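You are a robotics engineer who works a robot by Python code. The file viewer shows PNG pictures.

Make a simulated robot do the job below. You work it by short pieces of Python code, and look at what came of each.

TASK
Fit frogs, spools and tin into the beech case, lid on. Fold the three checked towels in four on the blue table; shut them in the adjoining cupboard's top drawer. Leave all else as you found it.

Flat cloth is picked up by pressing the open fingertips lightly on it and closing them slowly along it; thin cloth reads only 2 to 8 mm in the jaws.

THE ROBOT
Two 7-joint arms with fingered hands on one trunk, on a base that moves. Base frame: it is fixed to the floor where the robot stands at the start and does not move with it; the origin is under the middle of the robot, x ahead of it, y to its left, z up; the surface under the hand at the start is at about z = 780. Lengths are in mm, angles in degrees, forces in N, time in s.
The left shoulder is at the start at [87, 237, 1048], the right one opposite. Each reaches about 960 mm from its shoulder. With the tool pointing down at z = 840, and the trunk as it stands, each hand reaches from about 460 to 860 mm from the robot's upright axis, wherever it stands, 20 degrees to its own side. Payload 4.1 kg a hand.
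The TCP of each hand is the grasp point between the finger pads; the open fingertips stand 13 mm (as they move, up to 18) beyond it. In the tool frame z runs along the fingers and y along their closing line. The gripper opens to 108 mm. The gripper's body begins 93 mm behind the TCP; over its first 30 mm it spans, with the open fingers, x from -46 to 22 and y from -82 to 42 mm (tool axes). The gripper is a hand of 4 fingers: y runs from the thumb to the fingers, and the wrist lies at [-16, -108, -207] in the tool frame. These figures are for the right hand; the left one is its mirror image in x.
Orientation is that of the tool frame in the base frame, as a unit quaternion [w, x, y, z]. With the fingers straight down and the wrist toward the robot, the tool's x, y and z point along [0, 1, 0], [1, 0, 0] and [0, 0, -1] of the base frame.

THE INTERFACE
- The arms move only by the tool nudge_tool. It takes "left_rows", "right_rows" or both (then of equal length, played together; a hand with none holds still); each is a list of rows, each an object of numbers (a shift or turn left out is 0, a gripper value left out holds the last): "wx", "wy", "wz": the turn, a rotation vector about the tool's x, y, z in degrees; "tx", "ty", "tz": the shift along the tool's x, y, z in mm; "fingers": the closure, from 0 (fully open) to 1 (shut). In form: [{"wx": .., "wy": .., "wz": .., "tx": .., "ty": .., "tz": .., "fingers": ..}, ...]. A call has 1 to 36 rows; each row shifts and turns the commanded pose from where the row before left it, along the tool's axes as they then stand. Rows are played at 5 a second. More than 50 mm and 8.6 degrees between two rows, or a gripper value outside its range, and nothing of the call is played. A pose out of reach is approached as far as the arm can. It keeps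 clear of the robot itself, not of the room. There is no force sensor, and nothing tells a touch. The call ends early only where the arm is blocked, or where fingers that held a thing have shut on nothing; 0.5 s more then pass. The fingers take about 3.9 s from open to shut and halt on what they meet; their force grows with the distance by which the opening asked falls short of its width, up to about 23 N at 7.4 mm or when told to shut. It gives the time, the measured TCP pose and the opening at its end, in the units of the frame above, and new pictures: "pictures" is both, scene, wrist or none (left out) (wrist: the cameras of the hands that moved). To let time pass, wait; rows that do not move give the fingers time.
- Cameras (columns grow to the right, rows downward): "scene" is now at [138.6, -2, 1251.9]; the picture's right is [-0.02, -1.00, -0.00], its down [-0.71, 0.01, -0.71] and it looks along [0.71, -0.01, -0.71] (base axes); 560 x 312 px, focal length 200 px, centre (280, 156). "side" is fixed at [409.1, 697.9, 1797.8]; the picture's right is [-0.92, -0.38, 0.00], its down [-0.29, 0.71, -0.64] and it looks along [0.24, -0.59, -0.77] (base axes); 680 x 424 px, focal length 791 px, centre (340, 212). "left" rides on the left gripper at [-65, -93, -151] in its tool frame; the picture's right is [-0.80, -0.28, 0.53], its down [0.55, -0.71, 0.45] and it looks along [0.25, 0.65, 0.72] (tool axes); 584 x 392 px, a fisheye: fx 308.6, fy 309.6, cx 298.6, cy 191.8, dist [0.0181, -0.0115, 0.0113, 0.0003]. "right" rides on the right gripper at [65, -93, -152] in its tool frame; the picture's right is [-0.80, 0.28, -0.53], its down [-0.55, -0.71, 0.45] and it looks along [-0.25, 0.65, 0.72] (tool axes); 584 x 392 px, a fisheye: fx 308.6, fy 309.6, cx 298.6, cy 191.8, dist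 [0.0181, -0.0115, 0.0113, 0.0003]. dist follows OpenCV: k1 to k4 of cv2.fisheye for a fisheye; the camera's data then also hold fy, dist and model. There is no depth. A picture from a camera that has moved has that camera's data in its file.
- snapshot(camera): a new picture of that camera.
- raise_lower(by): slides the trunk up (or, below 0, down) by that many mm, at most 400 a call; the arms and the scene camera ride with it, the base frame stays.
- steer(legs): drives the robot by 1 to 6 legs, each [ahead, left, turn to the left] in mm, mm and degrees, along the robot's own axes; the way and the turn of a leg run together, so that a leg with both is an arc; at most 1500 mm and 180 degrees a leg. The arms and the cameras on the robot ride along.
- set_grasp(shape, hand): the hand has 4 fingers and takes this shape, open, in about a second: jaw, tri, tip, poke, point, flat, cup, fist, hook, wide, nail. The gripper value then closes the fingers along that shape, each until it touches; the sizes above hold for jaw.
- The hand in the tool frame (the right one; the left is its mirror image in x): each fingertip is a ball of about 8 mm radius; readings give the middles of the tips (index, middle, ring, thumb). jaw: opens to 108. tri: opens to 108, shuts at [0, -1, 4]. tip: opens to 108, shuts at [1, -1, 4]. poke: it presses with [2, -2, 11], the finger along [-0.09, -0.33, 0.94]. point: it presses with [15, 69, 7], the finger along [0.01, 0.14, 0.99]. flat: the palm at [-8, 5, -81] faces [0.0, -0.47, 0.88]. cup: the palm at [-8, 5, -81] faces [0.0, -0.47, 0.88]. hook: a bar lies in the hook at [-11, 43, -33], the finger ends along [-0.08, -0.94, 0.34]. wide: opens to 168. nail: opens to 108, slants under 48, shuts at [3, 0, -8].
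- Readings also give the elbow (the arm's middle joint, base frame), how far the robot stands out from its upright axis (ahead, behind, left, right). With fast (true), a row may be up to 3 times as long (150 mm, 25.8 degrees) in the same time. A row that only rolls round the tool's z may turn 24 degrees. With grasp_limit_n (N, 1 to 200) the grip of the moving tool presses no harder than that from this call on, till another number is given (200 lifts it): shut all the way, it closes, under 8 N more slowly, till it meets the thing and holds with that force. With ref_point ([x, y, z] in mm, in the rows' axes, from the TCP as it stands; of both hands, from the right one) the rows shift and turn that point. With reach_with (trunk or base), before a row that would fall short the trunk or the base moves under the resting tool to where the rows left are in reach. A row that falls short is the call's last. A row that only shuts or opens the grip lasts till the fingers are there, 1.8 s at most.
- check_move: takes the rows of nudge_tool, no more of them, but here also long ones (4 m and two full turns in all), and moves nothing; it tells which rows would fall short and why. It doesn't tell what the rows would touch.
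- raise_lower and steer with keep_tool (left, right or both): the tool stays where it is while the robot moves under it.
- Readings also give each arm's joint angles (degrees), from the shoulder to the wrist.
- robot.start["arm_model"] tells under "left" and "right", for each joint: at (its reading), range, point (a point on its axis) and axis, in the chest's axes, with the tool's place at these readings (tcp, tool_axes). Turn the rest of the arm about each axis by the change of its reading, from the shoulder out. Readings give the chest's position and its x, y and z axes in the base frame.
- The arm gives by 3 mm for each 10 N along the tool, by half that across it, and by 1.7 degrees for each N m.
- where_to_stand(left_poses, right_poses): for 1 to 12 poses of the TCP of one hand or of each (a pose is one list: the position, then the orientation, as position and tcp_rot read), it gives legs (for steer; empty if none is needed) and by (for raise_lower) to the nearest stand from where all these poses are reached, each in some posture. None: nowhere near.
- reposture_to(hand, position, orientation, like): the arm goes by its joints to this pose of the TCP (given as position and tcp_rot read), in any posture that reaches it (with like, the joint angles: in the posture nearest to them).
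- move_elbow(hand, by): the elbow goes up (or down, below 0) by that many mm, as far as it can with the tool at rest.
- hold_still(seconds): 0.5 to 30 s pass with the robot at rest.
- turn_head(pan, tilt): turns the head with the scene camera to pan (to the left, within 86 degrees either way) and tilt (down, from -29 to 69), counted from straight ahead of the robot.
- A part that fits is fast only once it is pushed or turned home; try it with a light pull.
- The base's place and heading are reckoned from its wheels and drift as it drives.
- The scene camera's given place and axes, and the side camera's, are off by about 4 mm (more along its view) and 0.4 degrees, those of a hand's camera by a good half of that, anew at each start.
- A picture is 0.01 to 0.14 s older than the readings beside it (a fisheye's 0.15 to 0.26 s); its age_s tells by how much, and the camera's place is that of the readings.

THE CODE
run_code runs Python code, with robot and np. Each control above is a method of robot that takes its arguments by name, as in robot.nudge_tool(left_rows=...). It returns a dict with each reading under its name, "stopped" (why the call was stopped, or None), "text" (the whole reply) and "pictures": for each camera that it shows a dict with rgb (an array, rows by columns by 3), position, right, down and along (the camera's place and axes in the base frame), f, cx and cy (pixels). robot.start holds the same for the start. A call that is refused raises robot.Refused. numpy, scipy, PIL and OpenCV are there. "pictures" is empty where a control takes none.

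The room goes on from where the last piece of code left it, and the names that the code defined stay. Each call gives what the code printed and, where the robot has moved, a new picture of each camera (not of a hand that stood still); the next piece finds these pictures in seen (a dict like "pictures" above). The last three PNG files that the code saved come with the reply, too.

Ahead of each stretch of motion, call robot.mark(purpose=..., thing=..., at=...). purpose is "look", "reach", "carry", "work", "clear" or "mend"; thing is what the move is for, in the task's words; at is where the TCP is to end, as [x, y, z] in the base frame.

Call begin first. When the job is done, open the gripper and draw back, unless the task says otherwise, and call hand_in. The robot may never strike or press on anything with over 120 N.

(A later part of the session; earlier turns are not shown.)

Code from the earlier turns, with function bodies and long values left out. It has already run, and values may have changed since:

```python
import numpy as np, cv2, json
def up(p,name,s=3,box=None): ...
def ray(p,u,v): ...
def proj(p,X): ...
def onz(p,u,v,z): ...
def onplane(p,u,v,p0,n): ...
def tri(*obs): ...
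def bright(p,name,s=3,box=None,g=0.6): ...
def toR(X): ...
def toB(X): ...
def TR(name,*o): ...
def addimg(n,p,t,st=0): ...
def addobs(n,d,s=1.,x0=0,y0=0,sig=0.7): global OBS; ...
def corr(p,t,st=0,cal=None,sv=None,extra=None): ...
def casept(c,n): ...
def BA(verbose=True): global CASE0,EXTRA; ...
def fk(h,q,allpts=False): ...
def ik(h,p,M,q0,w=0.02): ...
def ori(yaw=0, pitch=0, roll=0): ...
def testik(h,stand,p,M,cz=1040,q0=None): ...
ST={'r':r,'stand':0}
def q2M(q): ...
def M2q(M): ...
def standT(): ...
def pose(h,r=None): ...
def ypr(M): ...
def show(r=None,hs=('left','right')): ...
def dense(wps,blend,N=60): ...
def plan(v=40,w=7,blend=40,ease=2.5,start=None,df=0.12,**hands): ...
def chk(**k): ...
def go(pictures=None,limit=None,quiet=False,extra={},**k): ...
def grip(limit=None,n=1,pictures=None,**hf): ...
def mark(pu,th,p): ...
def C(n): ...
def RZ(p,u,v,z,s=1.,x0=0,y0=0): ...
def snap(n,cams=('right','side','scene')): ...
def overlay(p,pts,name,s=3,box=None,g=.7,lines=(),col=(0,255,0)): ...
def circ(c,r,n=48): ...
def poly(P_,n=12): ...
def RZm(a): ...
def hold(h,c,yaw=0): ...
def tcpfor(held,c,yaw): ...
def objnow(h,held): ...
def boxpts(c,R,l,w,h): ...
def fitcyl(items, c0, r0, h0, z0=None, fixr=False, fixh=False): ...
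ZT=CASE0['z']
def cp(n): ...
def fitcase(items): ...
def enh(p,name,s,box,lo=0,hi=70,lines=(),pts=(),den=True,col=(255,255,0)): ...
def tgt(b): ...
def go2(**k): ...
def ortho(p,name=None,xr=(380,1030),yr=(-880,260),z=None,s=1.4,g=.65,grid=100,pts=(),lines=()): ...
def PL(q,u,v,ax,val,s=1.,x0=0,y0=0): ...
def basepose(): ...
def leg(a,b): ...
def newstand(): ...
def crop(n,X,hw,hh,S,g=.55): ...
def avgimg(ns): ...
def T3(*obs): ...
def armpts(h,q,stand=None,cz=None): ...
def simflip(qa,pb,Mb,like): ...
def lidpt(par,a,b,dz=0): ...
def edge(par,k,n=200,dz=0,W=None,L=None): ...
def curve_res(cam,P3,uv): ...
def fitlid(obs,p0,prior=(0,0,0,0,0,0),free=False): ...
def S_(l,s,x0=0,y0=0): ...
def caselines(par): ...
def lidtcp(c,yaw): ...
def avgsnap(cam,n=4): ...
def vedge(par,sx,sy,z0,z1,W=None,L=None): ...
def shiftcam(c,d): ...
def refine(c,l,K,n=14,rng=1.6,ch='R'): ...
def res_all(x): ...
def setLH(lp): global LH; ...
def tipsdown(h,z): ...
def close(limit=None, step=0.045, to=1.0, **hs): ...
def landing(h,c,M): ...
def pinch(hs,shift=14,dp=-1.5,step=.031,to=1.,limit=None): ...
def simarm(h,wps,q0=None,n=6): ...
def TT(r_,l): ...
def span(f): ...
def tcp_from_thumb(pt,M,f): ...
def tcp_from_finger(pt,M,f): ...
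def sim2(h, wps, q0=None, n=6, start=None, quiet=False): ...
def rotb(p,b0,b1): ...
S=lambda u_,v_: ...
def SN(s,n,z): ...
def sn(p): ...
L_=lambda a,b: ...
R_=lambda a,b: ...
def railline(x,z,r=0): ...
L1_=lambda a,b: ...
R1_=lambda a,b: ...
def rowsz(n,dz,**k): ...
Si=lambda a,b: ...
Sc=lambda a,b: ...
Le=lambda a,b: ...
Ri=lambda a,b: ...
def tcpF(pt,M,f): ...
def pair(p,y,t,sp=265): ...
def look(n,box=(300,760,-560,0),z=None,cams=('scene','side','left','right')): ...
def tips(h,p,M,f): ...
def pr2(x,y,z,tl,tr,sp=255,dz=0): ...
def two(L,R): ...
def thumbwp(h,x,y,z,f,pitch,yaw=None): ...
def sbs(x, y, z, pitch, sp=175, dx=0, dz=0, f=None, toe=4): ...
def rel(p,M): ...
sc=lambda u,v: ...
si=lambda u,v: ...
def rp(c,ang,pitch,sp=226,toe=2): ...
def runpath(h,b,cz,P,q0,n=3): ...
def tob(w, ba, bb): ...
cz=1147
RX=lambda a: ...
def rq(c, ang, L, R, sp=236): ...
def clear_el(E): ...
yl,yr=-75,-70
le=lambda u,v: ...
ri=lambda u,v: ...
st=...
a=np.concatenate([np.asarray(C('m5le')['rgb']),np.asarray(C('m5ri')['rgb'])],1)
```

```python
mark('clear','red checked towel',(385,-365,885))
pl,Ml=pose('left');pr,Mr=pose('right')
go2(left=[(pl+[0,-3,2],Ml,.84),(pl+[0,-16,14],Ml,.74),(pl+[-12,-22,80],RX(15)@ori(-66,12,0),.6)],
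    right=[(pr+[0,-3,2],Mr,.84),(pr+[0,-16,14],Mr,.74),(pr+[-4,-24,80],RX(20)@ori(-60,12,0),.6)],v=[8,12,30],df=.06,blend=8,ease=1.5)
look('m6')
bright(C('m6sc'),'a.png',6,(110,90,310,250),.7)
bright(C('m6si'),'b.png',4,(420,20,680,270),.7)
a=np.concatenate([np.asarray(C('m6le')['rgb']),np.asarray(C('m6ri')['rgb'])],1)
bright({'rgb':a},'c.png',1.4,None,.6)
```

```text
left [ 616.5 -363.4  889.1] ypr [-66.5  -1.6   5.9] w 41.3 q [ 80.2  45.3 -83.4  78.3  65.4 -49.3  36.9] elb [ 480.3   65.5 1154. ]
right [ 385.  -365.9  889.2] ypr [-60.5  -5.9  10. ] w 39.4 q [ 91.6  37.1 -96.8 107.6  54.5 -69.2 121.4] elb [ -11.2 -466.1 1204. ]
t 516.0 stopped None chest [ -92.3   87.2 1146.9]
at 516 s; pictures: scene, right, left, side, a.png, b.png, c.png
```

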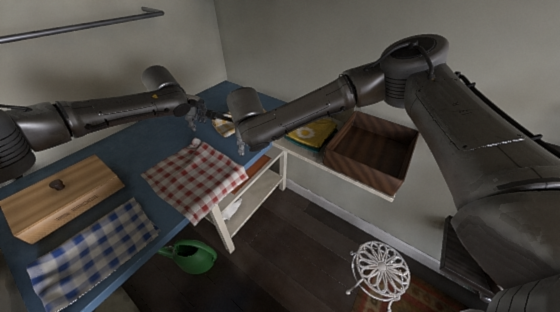

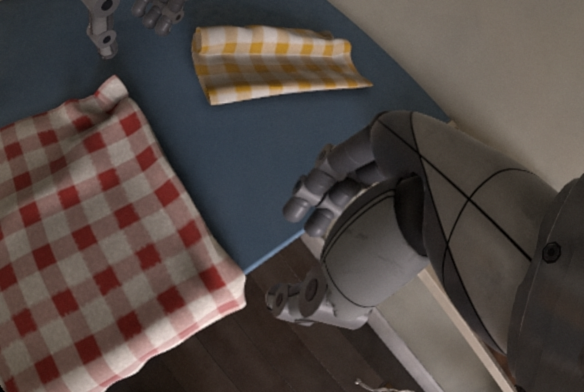

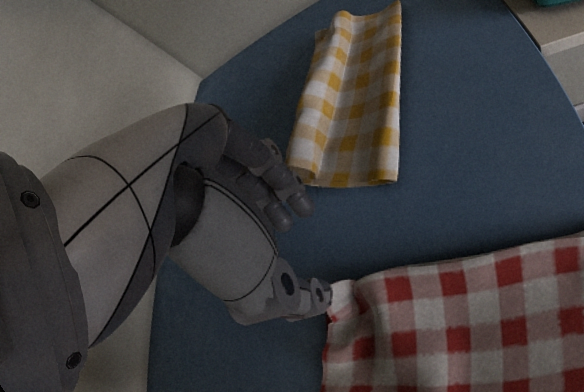

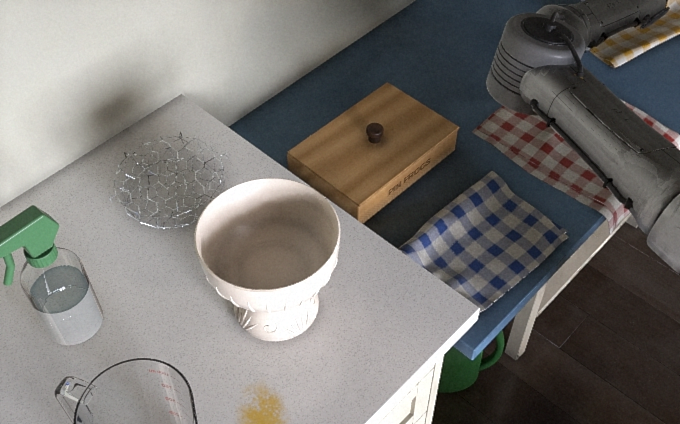

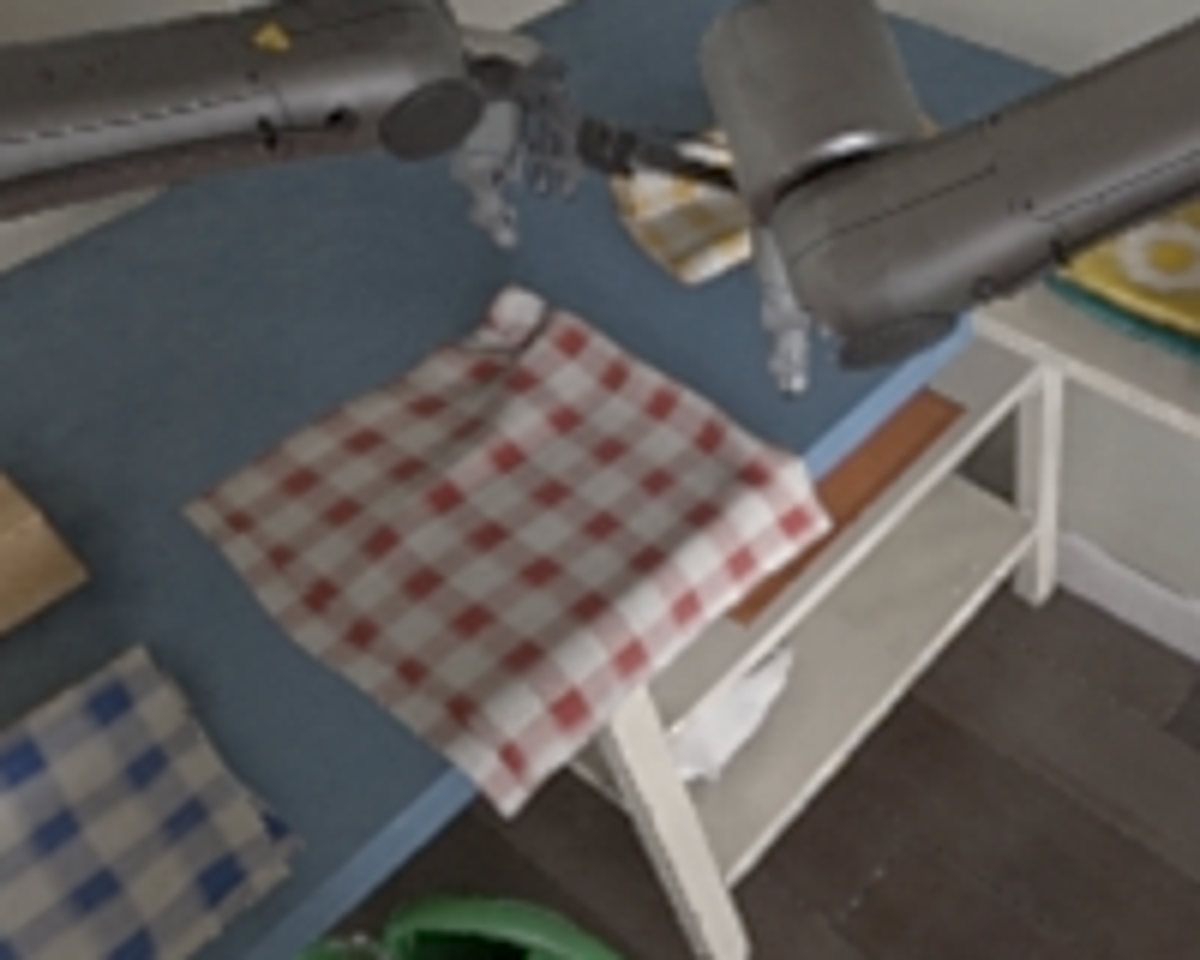

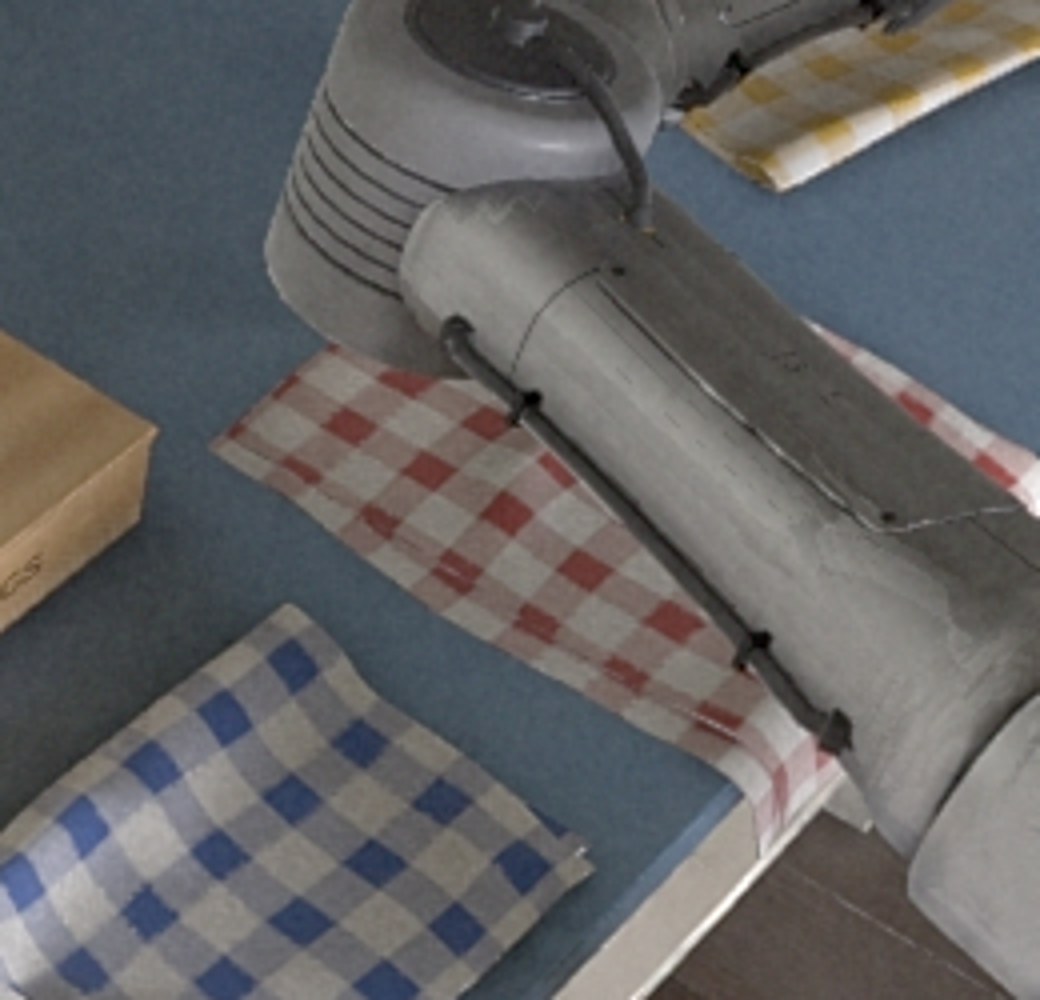

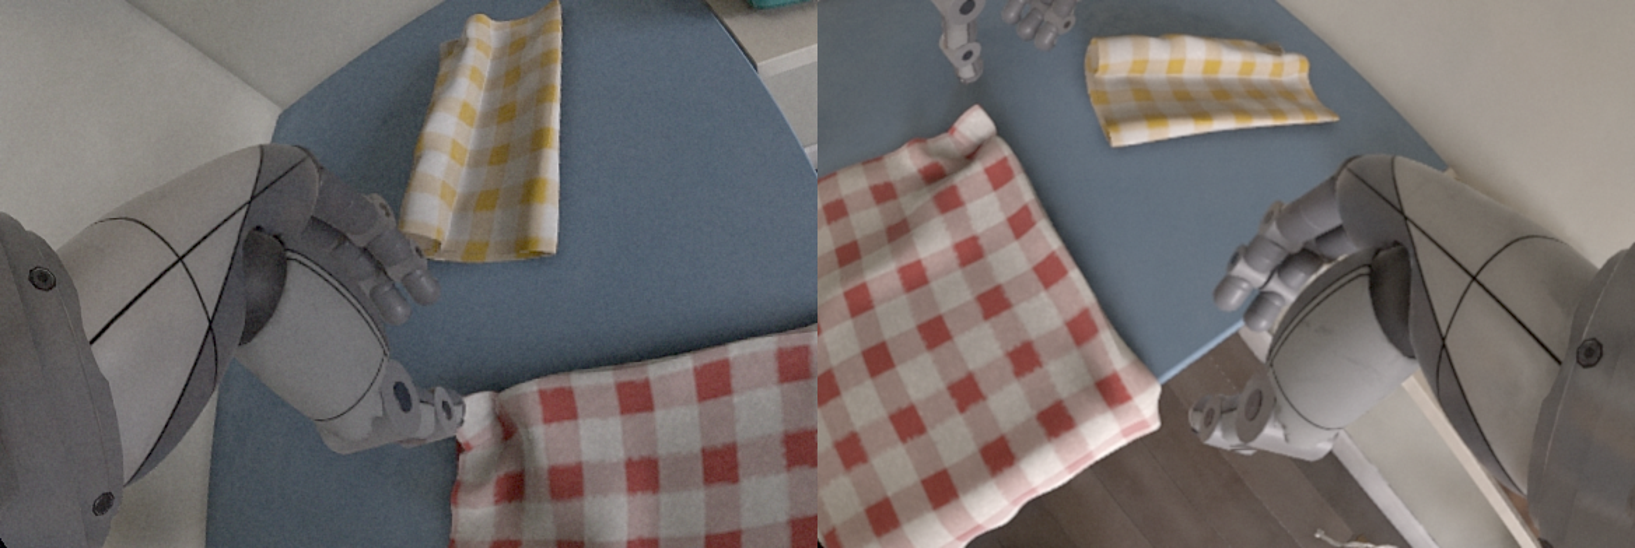

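```python
sc=lambda u,v:('m6sc',u,v,6,110,90); ri=lambda u,v:('m6ri',u-817.6,v,1.4,0,0); si=lambda u,v:('m6si',u,v,4,420,20)
print('hem corner',T3(sc(510,818),si(762,858)))
for a,b in [((795,522),(1117,388)),((740,563),(1055,420)),((685,607),(1000,452)),((630,658),(940,488)),((568,710),(882,520))]: print('col1',T3(sc(*a),ri(*b)))
print('fold corner',T3(sc(830,525),ri(1158,428)),T3(sc(803,458),ri(1160,383)))
ortho(C('m6sc'),'a.png',(320,740),(-440,0),ZT+3,2.4,.7,50)
b0=np.array(basepose()); B3=np.array((-180,-55,-4.))
for h,y,yw,mid in (('left',-148,-4,((450,-70,880),ori(-15,25,0))),('right',-322,4,((360,-260,870),ori(-8,30,0)))):
    sim2(h,[(B3,cz)+tob(pose(h),b0,B3),(B3,cz)+mid,(B3,cz,(335,y,800),ori(yw,56,0)),(B3,cz,(345,y,772),ori(yw,62,0)),(B3,cz,(437,y,760),ori(yw,68,0)),(B3,cz,(398,y,800),ori(yw,58,0)),(B3,cz,(450,y,975),ori(yw,47,0)),(B3,cz,(520,y,1090),ori(yw,38,0))])
```

```text
hem corner (array([ 377.5, -109.4,  749.9]), [2.5, 2.5])
col1 (array([ 421.3, -361.3,  706. ]), [5.5, 5.5])
col1 (array([ 422. , -305.5,  719. ]), [9.3, 9.3])
col1 (array([ 421.2, -256.9,  728.4]), [10.2, 10.2])
col1 (array([ 417.5, -207.4,  739.1]), [13.3, 13.3])
col1 (array([ 416.1, -160.7,  749.1]), [15.2, 15.2])
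fold corner (array([ 377.5, -358.3,  739.1]), [1.8, 1.8]) (array([ 401.3, -366.8,  781.9]), [1.0, 1.0])
left [656.  64. 889.] q [ 79.  44. -83.  76.  66. -49.  36.] e 0.0 el [ 288.  305. 1147.] wr [ 562.  104. 1099.]
left [450 -70 880] q [ 56.  41. -78. 120.  -1. -78.  89.] e 0.0 el [ 242.  330. 1006.] wr [ 275.   -6. 1022.]
left [ 335 -148  800] q [  43.   16.  -98.   99.  -51. -103.  105.] e 0.0 el [181. 205. 872.] wr [ 105. -116.  826.]
left [ 345 -148  772] q [  42.   15. -101.   89.  -55. -102.  112.] e 0.0 el [175. 199. 865.] wr [ 113. -116.  774.]
left [ 437 -148  760] q [ 46.  14. -99.  72. -55. -94. 123.] e 0.0 el [195. 183. 883.] wr [ 206. -116.  737.]
left [ 398 -148  800] q [ 47.  18. -96.  92. -48. -97. 110.] e 0.0 el [202. 208. 893.] wr [ 167. -116.  818.]
left [ 450 -148  975] q [ 60.  23. -78. 112. -23. -99.  90.] e 0.0 el [264. 213. 981.] wr [ 227. -116. 1037.]
left [ 520 -148 1090] q [ 71.  24. -62. 107.   2. -95.  79.] e 0.0 el [ 298.  198. 1065.] wr [ 309. -117. 1186.]
right [482. -89. 889.] q [ 91.  37. -97. 107.  55. -69. 121.] e 0.0 el [ 259. -411. 1201.] wr [ 383. -108. 1100.]
right [ 360 -260  870] q [  79.   55. -122.  137.   -9.  -95.  131.] e 0.0 el [ 187. -544. 1155.] wr [ 163. -248.  995.]
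right [ 335 -322  800] q [  64.   55. -136.  114.  -54. -101.  146.] e 0.0 el [ 149. -569. 1076.] wr [ 105. -354.  826.]
right [ 345 -322  772] q [  60.   50. -135.  104.  -56. -104.  149.] e 0.0 el [ 151. -553. 1038.] wr [ 113. -354.  774.]
right [ 437 -322  760] q [  60.   45. -130.   87.  -53.  -99.  157.] e 0.0 el [ 173. -521. 1023.] wr [ 206. -354.  737.]
right [ 398 -322  800] q [  67.   53. -133.  106.  -50.  -95.  150.] e 0.0 el [ 165. -556. 1083.] wr [ 167. -354.  818.]
right [ 450 -322  975] q [  94.   70. -132.  125.  -32.  -70.  141.] e 0.0 el [ 125. -589. 1252.] wr [ 227. -354. 1037.]
right [ 520 -322 1090] q [ 114.   72. -131.  119.   -5.  -45.  131.] e 0.0 el [ 101. -570. 1340.] wr [ 309. -353. 1186.]
at 516 s; pictures: a.png
```

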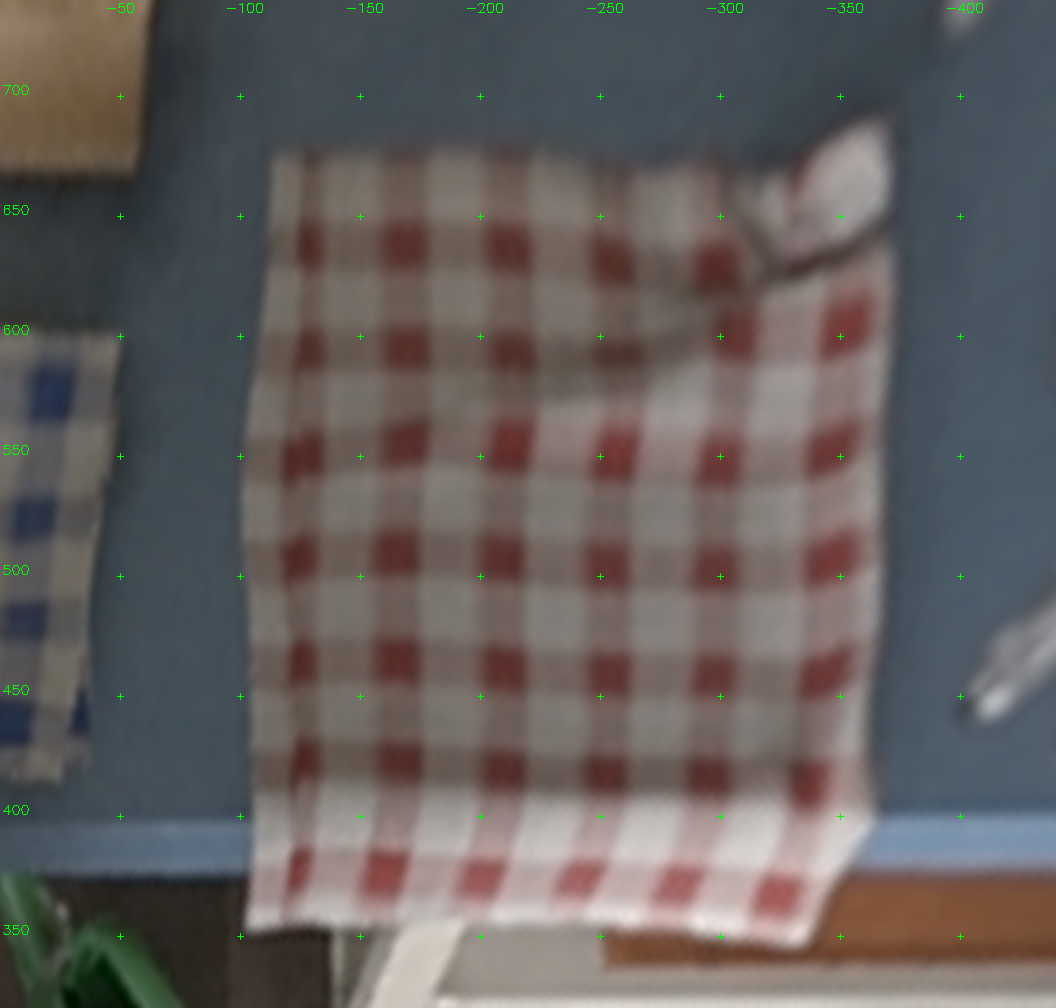

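```python
mark('reach','red checked towel',(403,-327,805))
r=robot.steer(legs=[leg(basepose(),B3)]);ST['r']=r;newstand(); print(basepose(),r['stopped']); show()
WL=[((450,-80,882),ori(-15,25,0),.4),((335,-152,800),ori(-4,56,0),.1),((345,-152,770),ori(-4,64,0),.03)]
WR=[((360,-265,870),ori(-8,30,0),.4),((330,-327,800),ori(4,56,0),.1),((345,-327,770),ori(4,64,0),.03)]
if not r['stopped']:
    go2(left=WL,right=WR,v=[38,35,20])
look('n0')
bright(C('n0sc'),'a.png',5,(170,90,420,270),.7)
bright(C('n0le'),'b.png',2.4,None,.55)
bright(C('n0ri'),'c.png',2.4,None,.55)
```

```text
[-175.2  -55.5   -4.2] None
left [651.8  69.9 889.1] ypr [-26.2  -1.5   5.9] w 42.6 q [ 79.6  47.7 -83.1  81.6  64.1 -49.   38.5] elb [ 266.1  323.  1157. ]
right [478.1 -82.3 889.4] ypr [-20.2  -5.6   9.9] w 41.6 q [ 92.3  36.4 -96.8 108.9  54.  -70.9 122.8] elb [ 242.8 -409.  1207. ]
t 519.1 stopped None chest [-170.2  -55.8 1148.1]
STOPPED stopped in row 16 (right hand): the arm was blocked; the commanded pose is now the measured one
left [ 342.1 -152.6  778.2] ypr [-4.2 62.2  0.6] w 103.0 q [  39.3   14.9  -96.3   90.4  -60.2 -100.3  107.4] elb [146.9 201.8 853. ]
right [ 340.7 -329.2  780. ] ypr [ 3.5 62.2  0.5] w 104.3 q [  51.6   57.2 -120.1  105.9  -65.1  -95.8  142.5] elb [  86.1 -590.  1024. ]
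t 522.7 stopped stopped in row 16 (right hand): the arm was blocked; the commanded pose is now the measured one chest [-172.8  -58.1 1148.1]
at 523 s; pictures: scene, right, left, side, a.png, b.png, c.png
```

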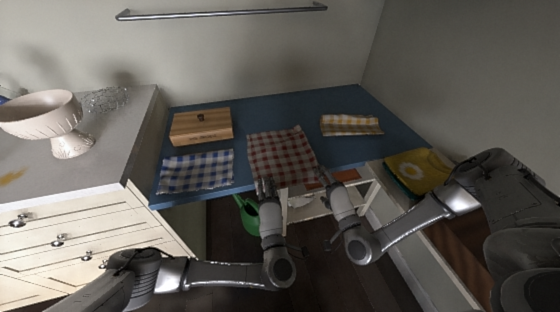

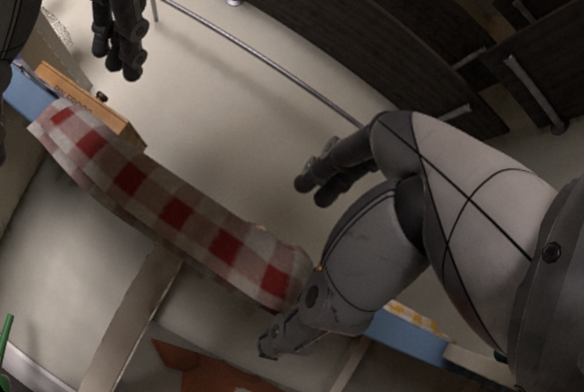

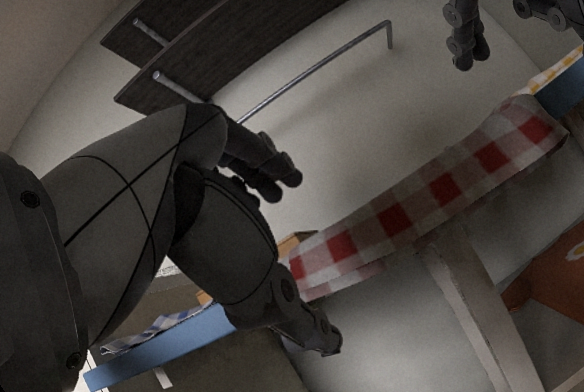

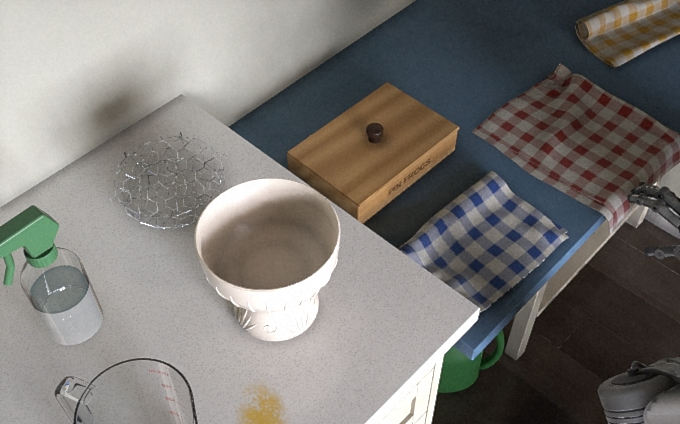

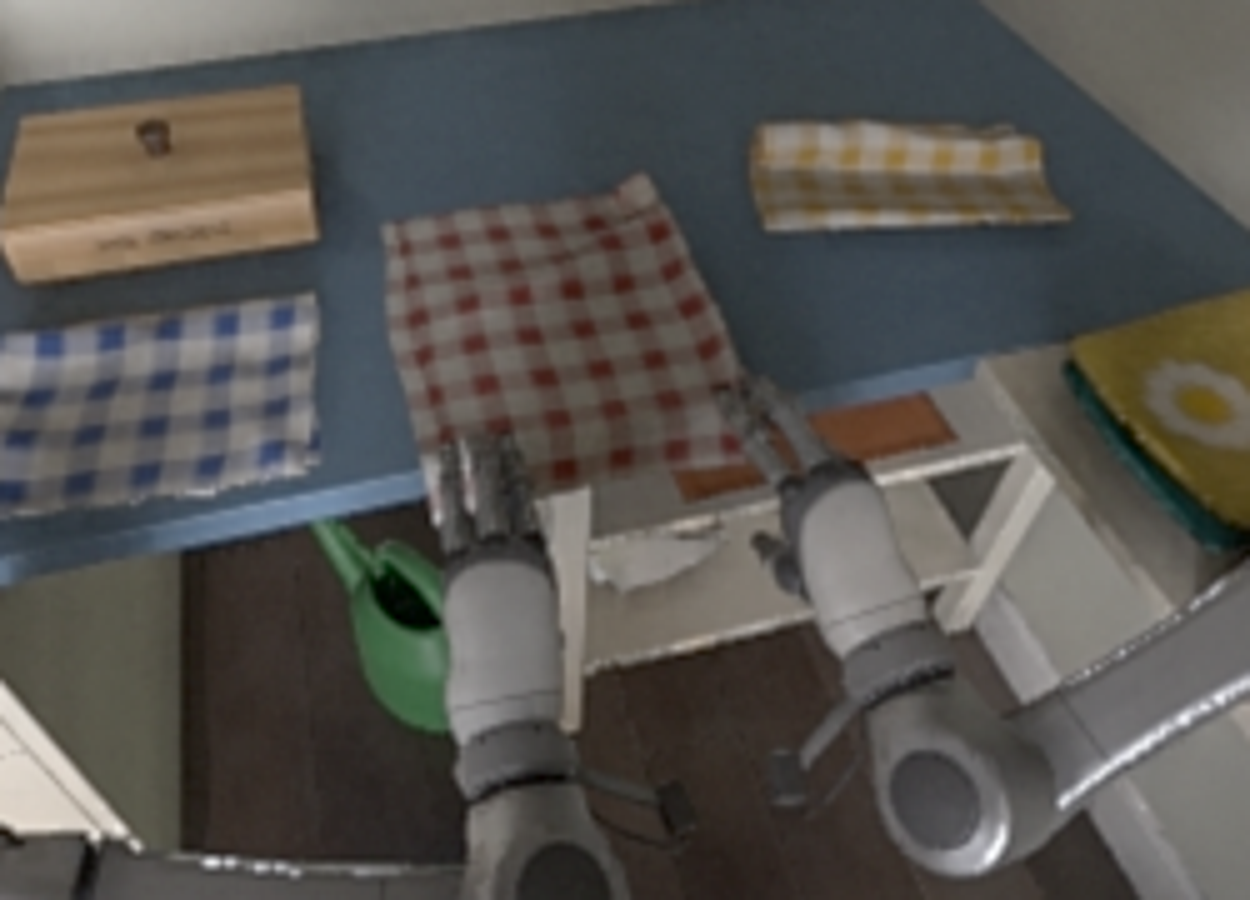

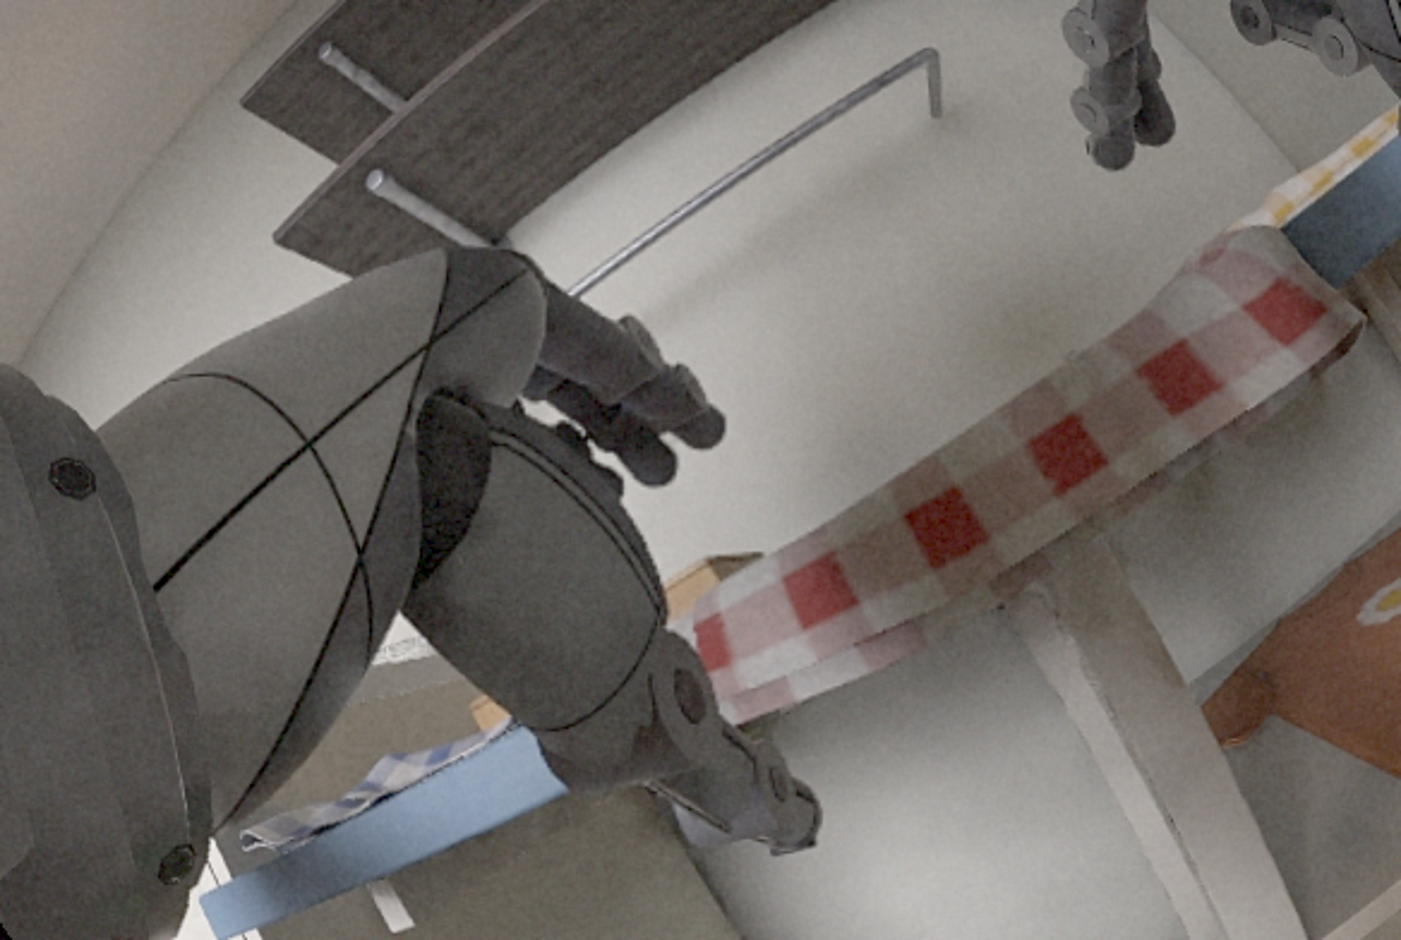

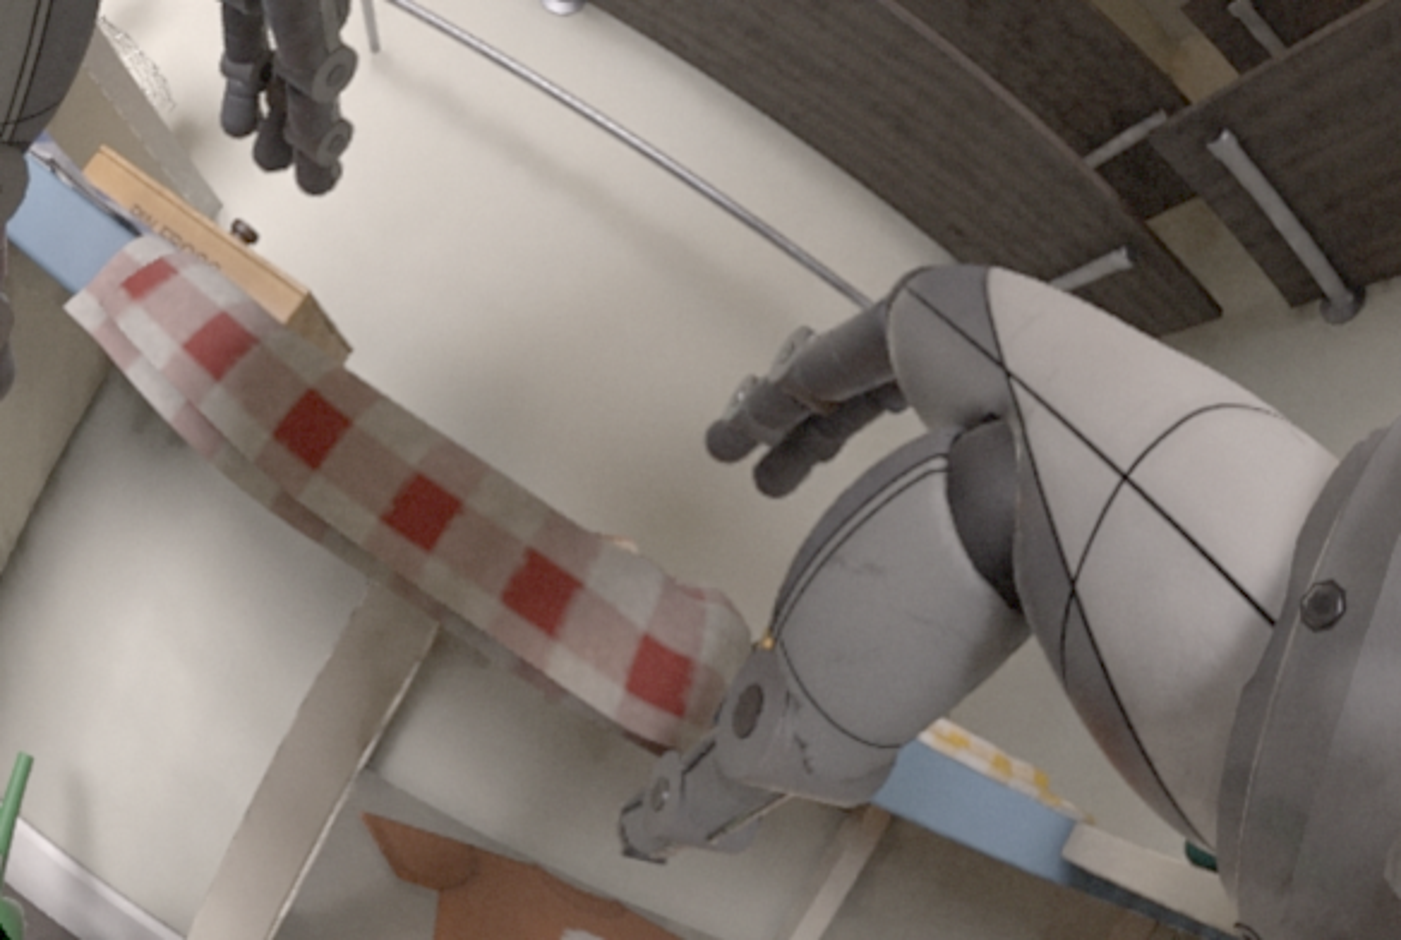

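```python
bright(C('k0sc'),'a.png',6,(380,130,560,312),.6)
bright(C('n0sc'),'b.png',6,(380,130,560,312),.6)
bright(C('m6sc'),'c.png',7,(270,90,440,220),.6)
```

```text
at 523 s; pictures: a.png, b.png, c.png
```

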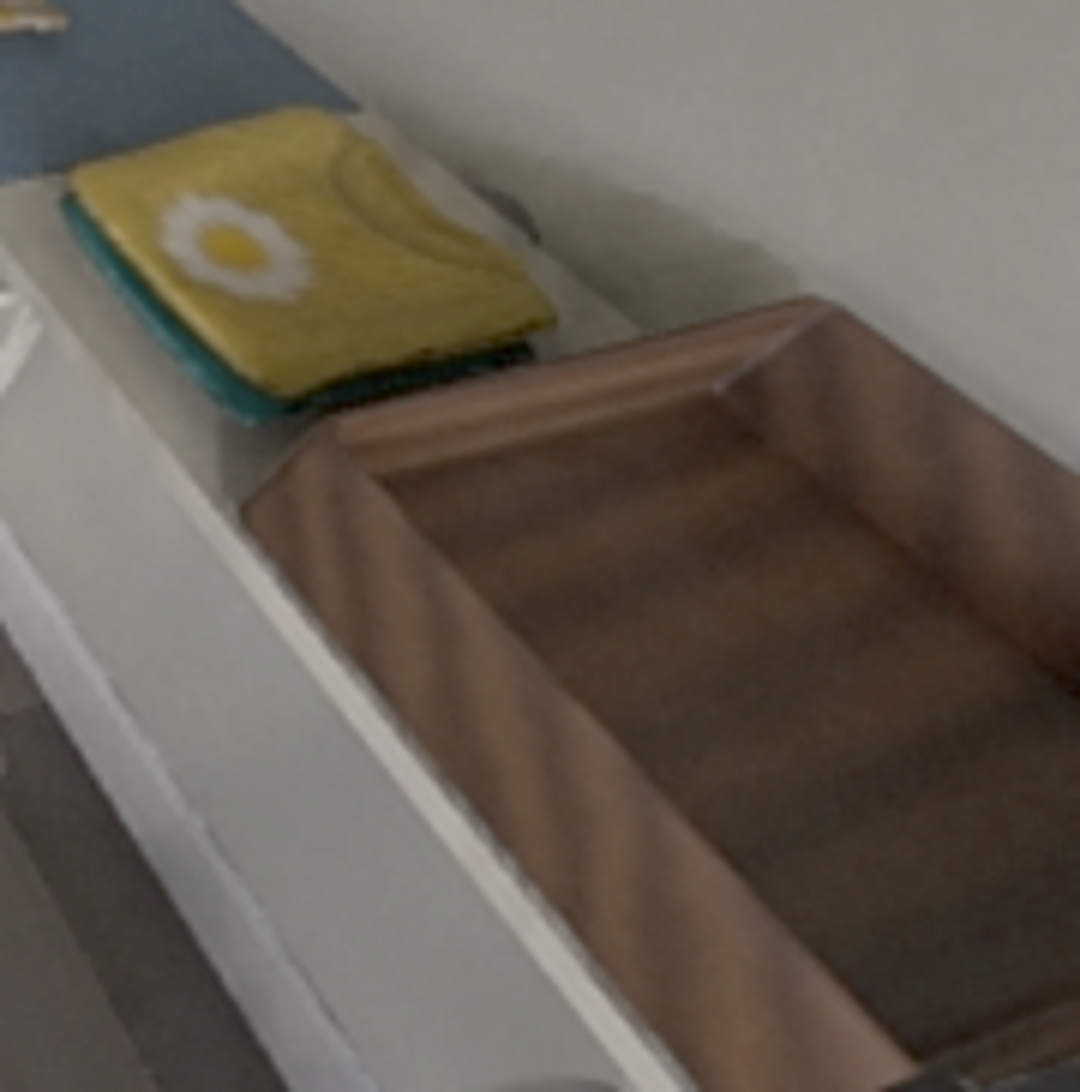

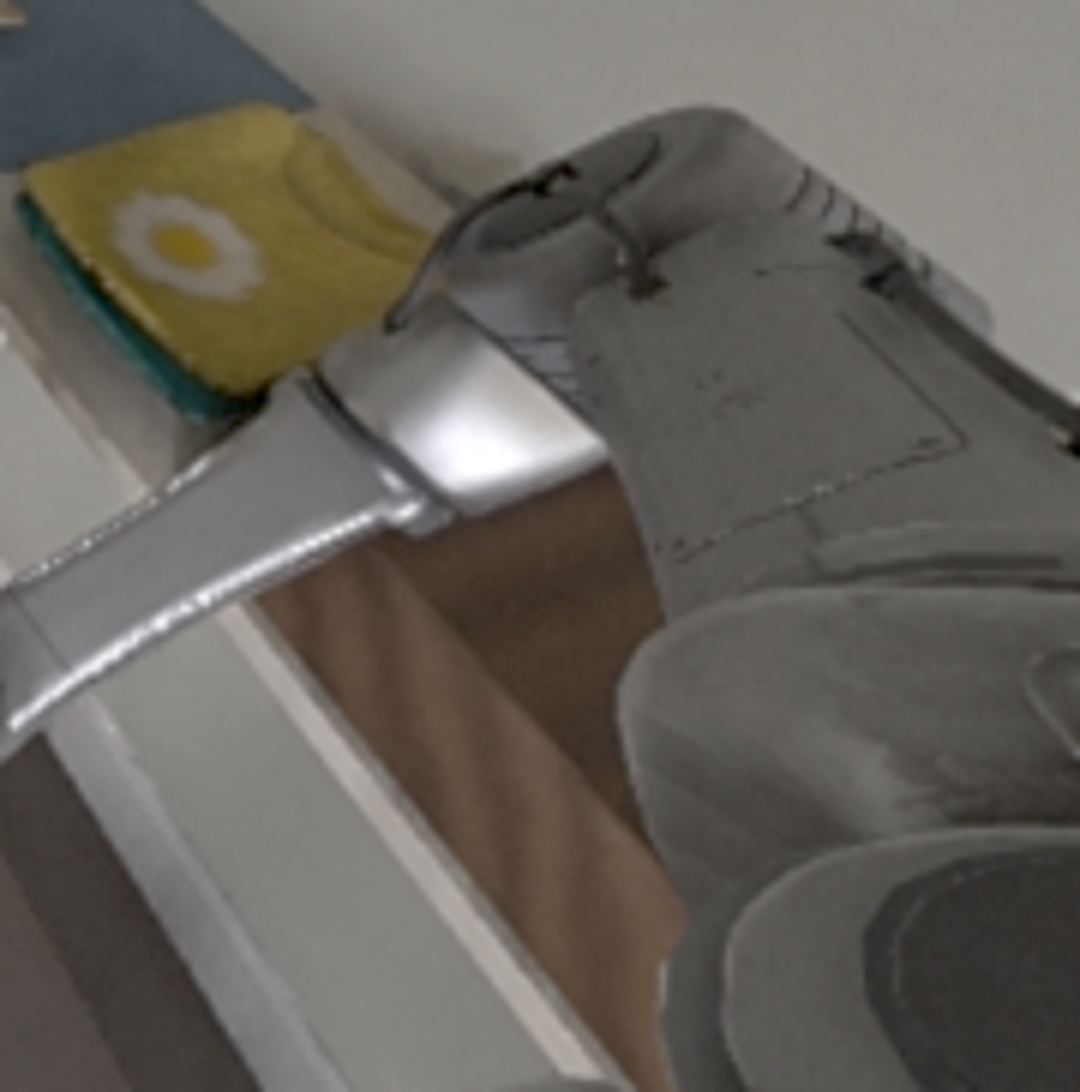

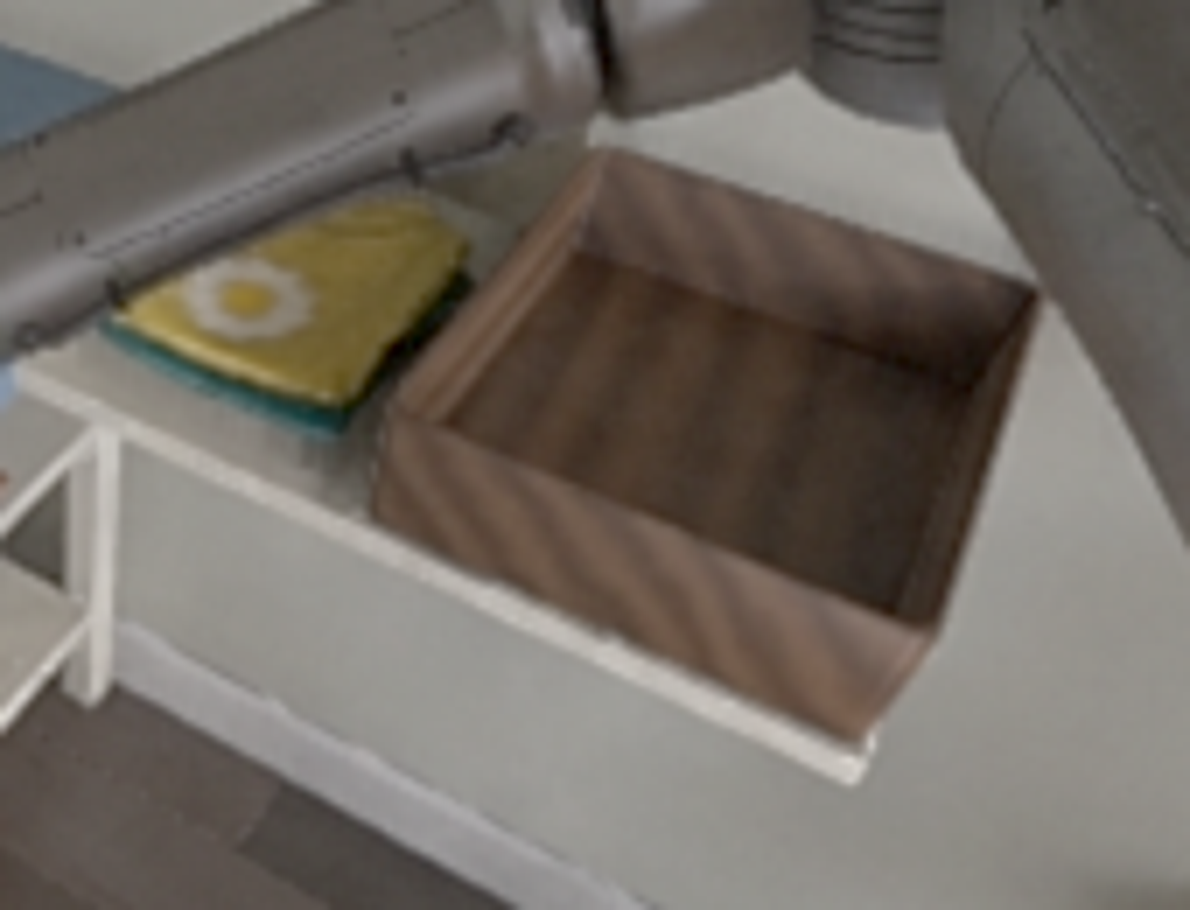

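```python
c1=T3(('k0sc',330,422,6,380,130),('m6sc',392,403,7,270,90)); c2=T3(('k0sc',822,297,6,380,130),('m6sc',607,148,7,270,90)); print(c1,c2)
print(T3(('k0sc',243,518,6,380,130),('m6sc',372,512,7,270,90)))
zt=c1[0][2]
print('rim before',RZ(C('k0sc'),640,790,zt,6,380,130),'now',RZ(C('n0sc'),600,790,zt,6,380,130))
q=np.array(ST['r']['right_joint angles']); 
def armpts(h,q):
    b=basepose(); Rz=RZm(b[2]); c=np.array([b[0],b[1],ST['r']['chest position'][2]])+Rz@[5,0,0]
    return fk(h,q,True)[2]@Rz.T+c
print(armpts('right',q).round())
```

```text
(array([ 183.9, -629.6,  801.4]), [0.6, 0.6]) (array([ 163.8, -893.9,  848.9]), [0.7, 0.7])
(array([ 168.4, -594.5,  745.4]), [2.5, 2.5])
rim before [  -0.6 -616.   801.4] now [  -1.1 -625.1  801.4]
[[-120. -228. 1149.]
 [-108. -300. 1157.]
 [ -46. -391. 1127.]
 [ 105. -592. 1028.]
 [ 123. -549.  928.]
 [ 113. -362.  789.]
 [ 167. -358.  799.]]
at 523 s; pictures: none, as the robot has not moved
```

```python
def boxd(pts):
    S=np.vstack([np.linspace(pts[3],pts[4],6),np.linspace(pts[4],pts[5],10)])
    d=np.sqrt(np.maximum(S[:,0]-170,0)**2+np.maximum(S[:,1]+565,0)**2+np.maximum(S[:,2]-880,0)**2); return d.min()
print('now',boxd(armpts('right',q)))
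b=np.array(basepose()); cz=ST['r']['chest position'][2]; p0,M0=pose('right')
for dq in (0,8,16,24):
  q1,e,pts=testik('right',b,p0,M0,cz,q+np.array([dq,0,-dq*1.3,0,0,0,0]))
  for yw in (4,-8):
    TP=[(350,705,0,66),(416,705,0,66),(404,735,.05,66),(390,754,.2,64),(388,781,.66,60)]
    P=[(p0,M0)]+[thumbwp('right',x,-327,z,f,p,yw)[:2] for x,z,f,p in TP]
    qq=q1.copy(); out=[]
    for w in P[1:]:
        qq,e,pt=testik('right',b,w[0],w[1],cz,qq); out.append((round(boxd(pt)),round(qq[2]),round(qq[5]),round(qq[6]),round(e)))
    print(dq,pts[3].round(),yw,out)
```

```text
now 49.486058957493135
0 [ 104. -590. 1021.] 4 [(36, -119, -95, 147, 0), (49, -117, -89, 152, 0), (57, -117, -90, 149, 0), (63, -117, -90, 146, 0), (72, -118, -88, 144, 0)]
0 [ 104. -590. 1021.] -8 [(52, -114, -103, 138, 0), (65, -112, -96, 142, 0), (65, -112, -98, 139, 0), (65, -112, -98, 136, 0), (69, -112, -97, 134, 0)]
8 [ 125. -579. 1032.] 4 [(47, -125, -100, 149, 0), (63, -123, -93, 154, 0), (71, -123, -94, 151, 0), (74, -124, -94, 148, 0), (83, -125, -91, 146, 0)]
8 [ 125. -579. 1032.] -8 [(62, -120, -107, 141, 0), (76, -118, -100, 145, 0), (76, -118, -101, 142, 0), (76, -118, -102, 139, 0), (81, -119, -101, 138, 0)]
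16 [ 143. -566. 1041.] 4 [(58, -131, -103, 151, 0), (77, -129, -96, 156, 0), (83, -129, -97, 153, 0), (86, -130, -97, 151, 0), (95, -131, -95, 149, 0)]
16 [ 143. -566. 1041.] -8 [(73, -126, -110, 144, 0), (88, -123, -103, 147, 0), (88, -123, -104, 144, 0), (88, -124, -105, 142, 0), (93, -124, -104, 141, 0)]
24 [ 160. -553. 1048.] 4 [(69, -136, -106, 154, 0), (91, -134, -99, 158, 0), (96, -134, -100, 156, 0), (98, -135, -100, 153, 0), (105, -136, -98, 152, 0)]
24 [ 160. -553. 1048.] -8 [(79, -128, -112, 145, 0), (94, -126, -104, 149, 0), (94, -126, -106, 146, 0), (95, -127, -107, 144, 0), (100, -127, -105, 142, 0)]
at 523 s; pictures: none, as the robot has not moved
```

```python
mark('mend','red checked towel',pose('right')[0])
r=robot.move_elbow(hand='right',by=34);ST['r']=r;show();print(boxd(armpts('right',np.array(r['right_joint angles']))))
print('edge',RZ(C('n0sc'),420,471,ZT,5,170,90),RZ(C('n0sc'),973,358,ZT,5,170,90))
print('ends',PL(C('n0ri'),64,306,0,380,2.4),PL(C('n0ri'),100,290,0,378,2.4),PL(C('n0le'),1364,320,0,378,2.4),PL(C('n0le'),1280,228,0,400,2.4))
print('low edge',PL(C('n0ri'),170,425,0,384,2.4),PL(C('n0le'),1270,410,0,388,2.4))
ortho(C('n0sc'),'a.png',(320,740),(-440,0),ZT+3,2.4,.7,50)
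```

```text
left [ 342.1 -152.8  778.5] ypr [-4.2 62.2  0.6] w 104.0 q [  39.3   14.9  -96.3   90.3  -60.2 -100.3  107.5] elb [147.2 200.9 854. ]
right [ 341.  -329.7  779.7] ypr [ 3.5 62.2  0.5] w 107.5 q [  64.2   49.7 -140.   106.4  -54.5 -108.9  150.7] elb [ 148.8 -546.4 1055. ]
t 523.9 stopped None chest [-172.6  -58.1 1148.9]
83.02777383511975
edge [ 399.3 -105.5  782.6] [ 400.2 -543.1  782.6]
ends [ 380.  -107.9  747.2] [ 378.  -118.7  758.9] [ 378.  -365.2  741.8] [ 400.  -373.8  783. ]
low edge [ 384.  -166.7  738.9] [ 388.  -320.9  738. ]
at 524 s; pictures: scene, right, side, a.png
```

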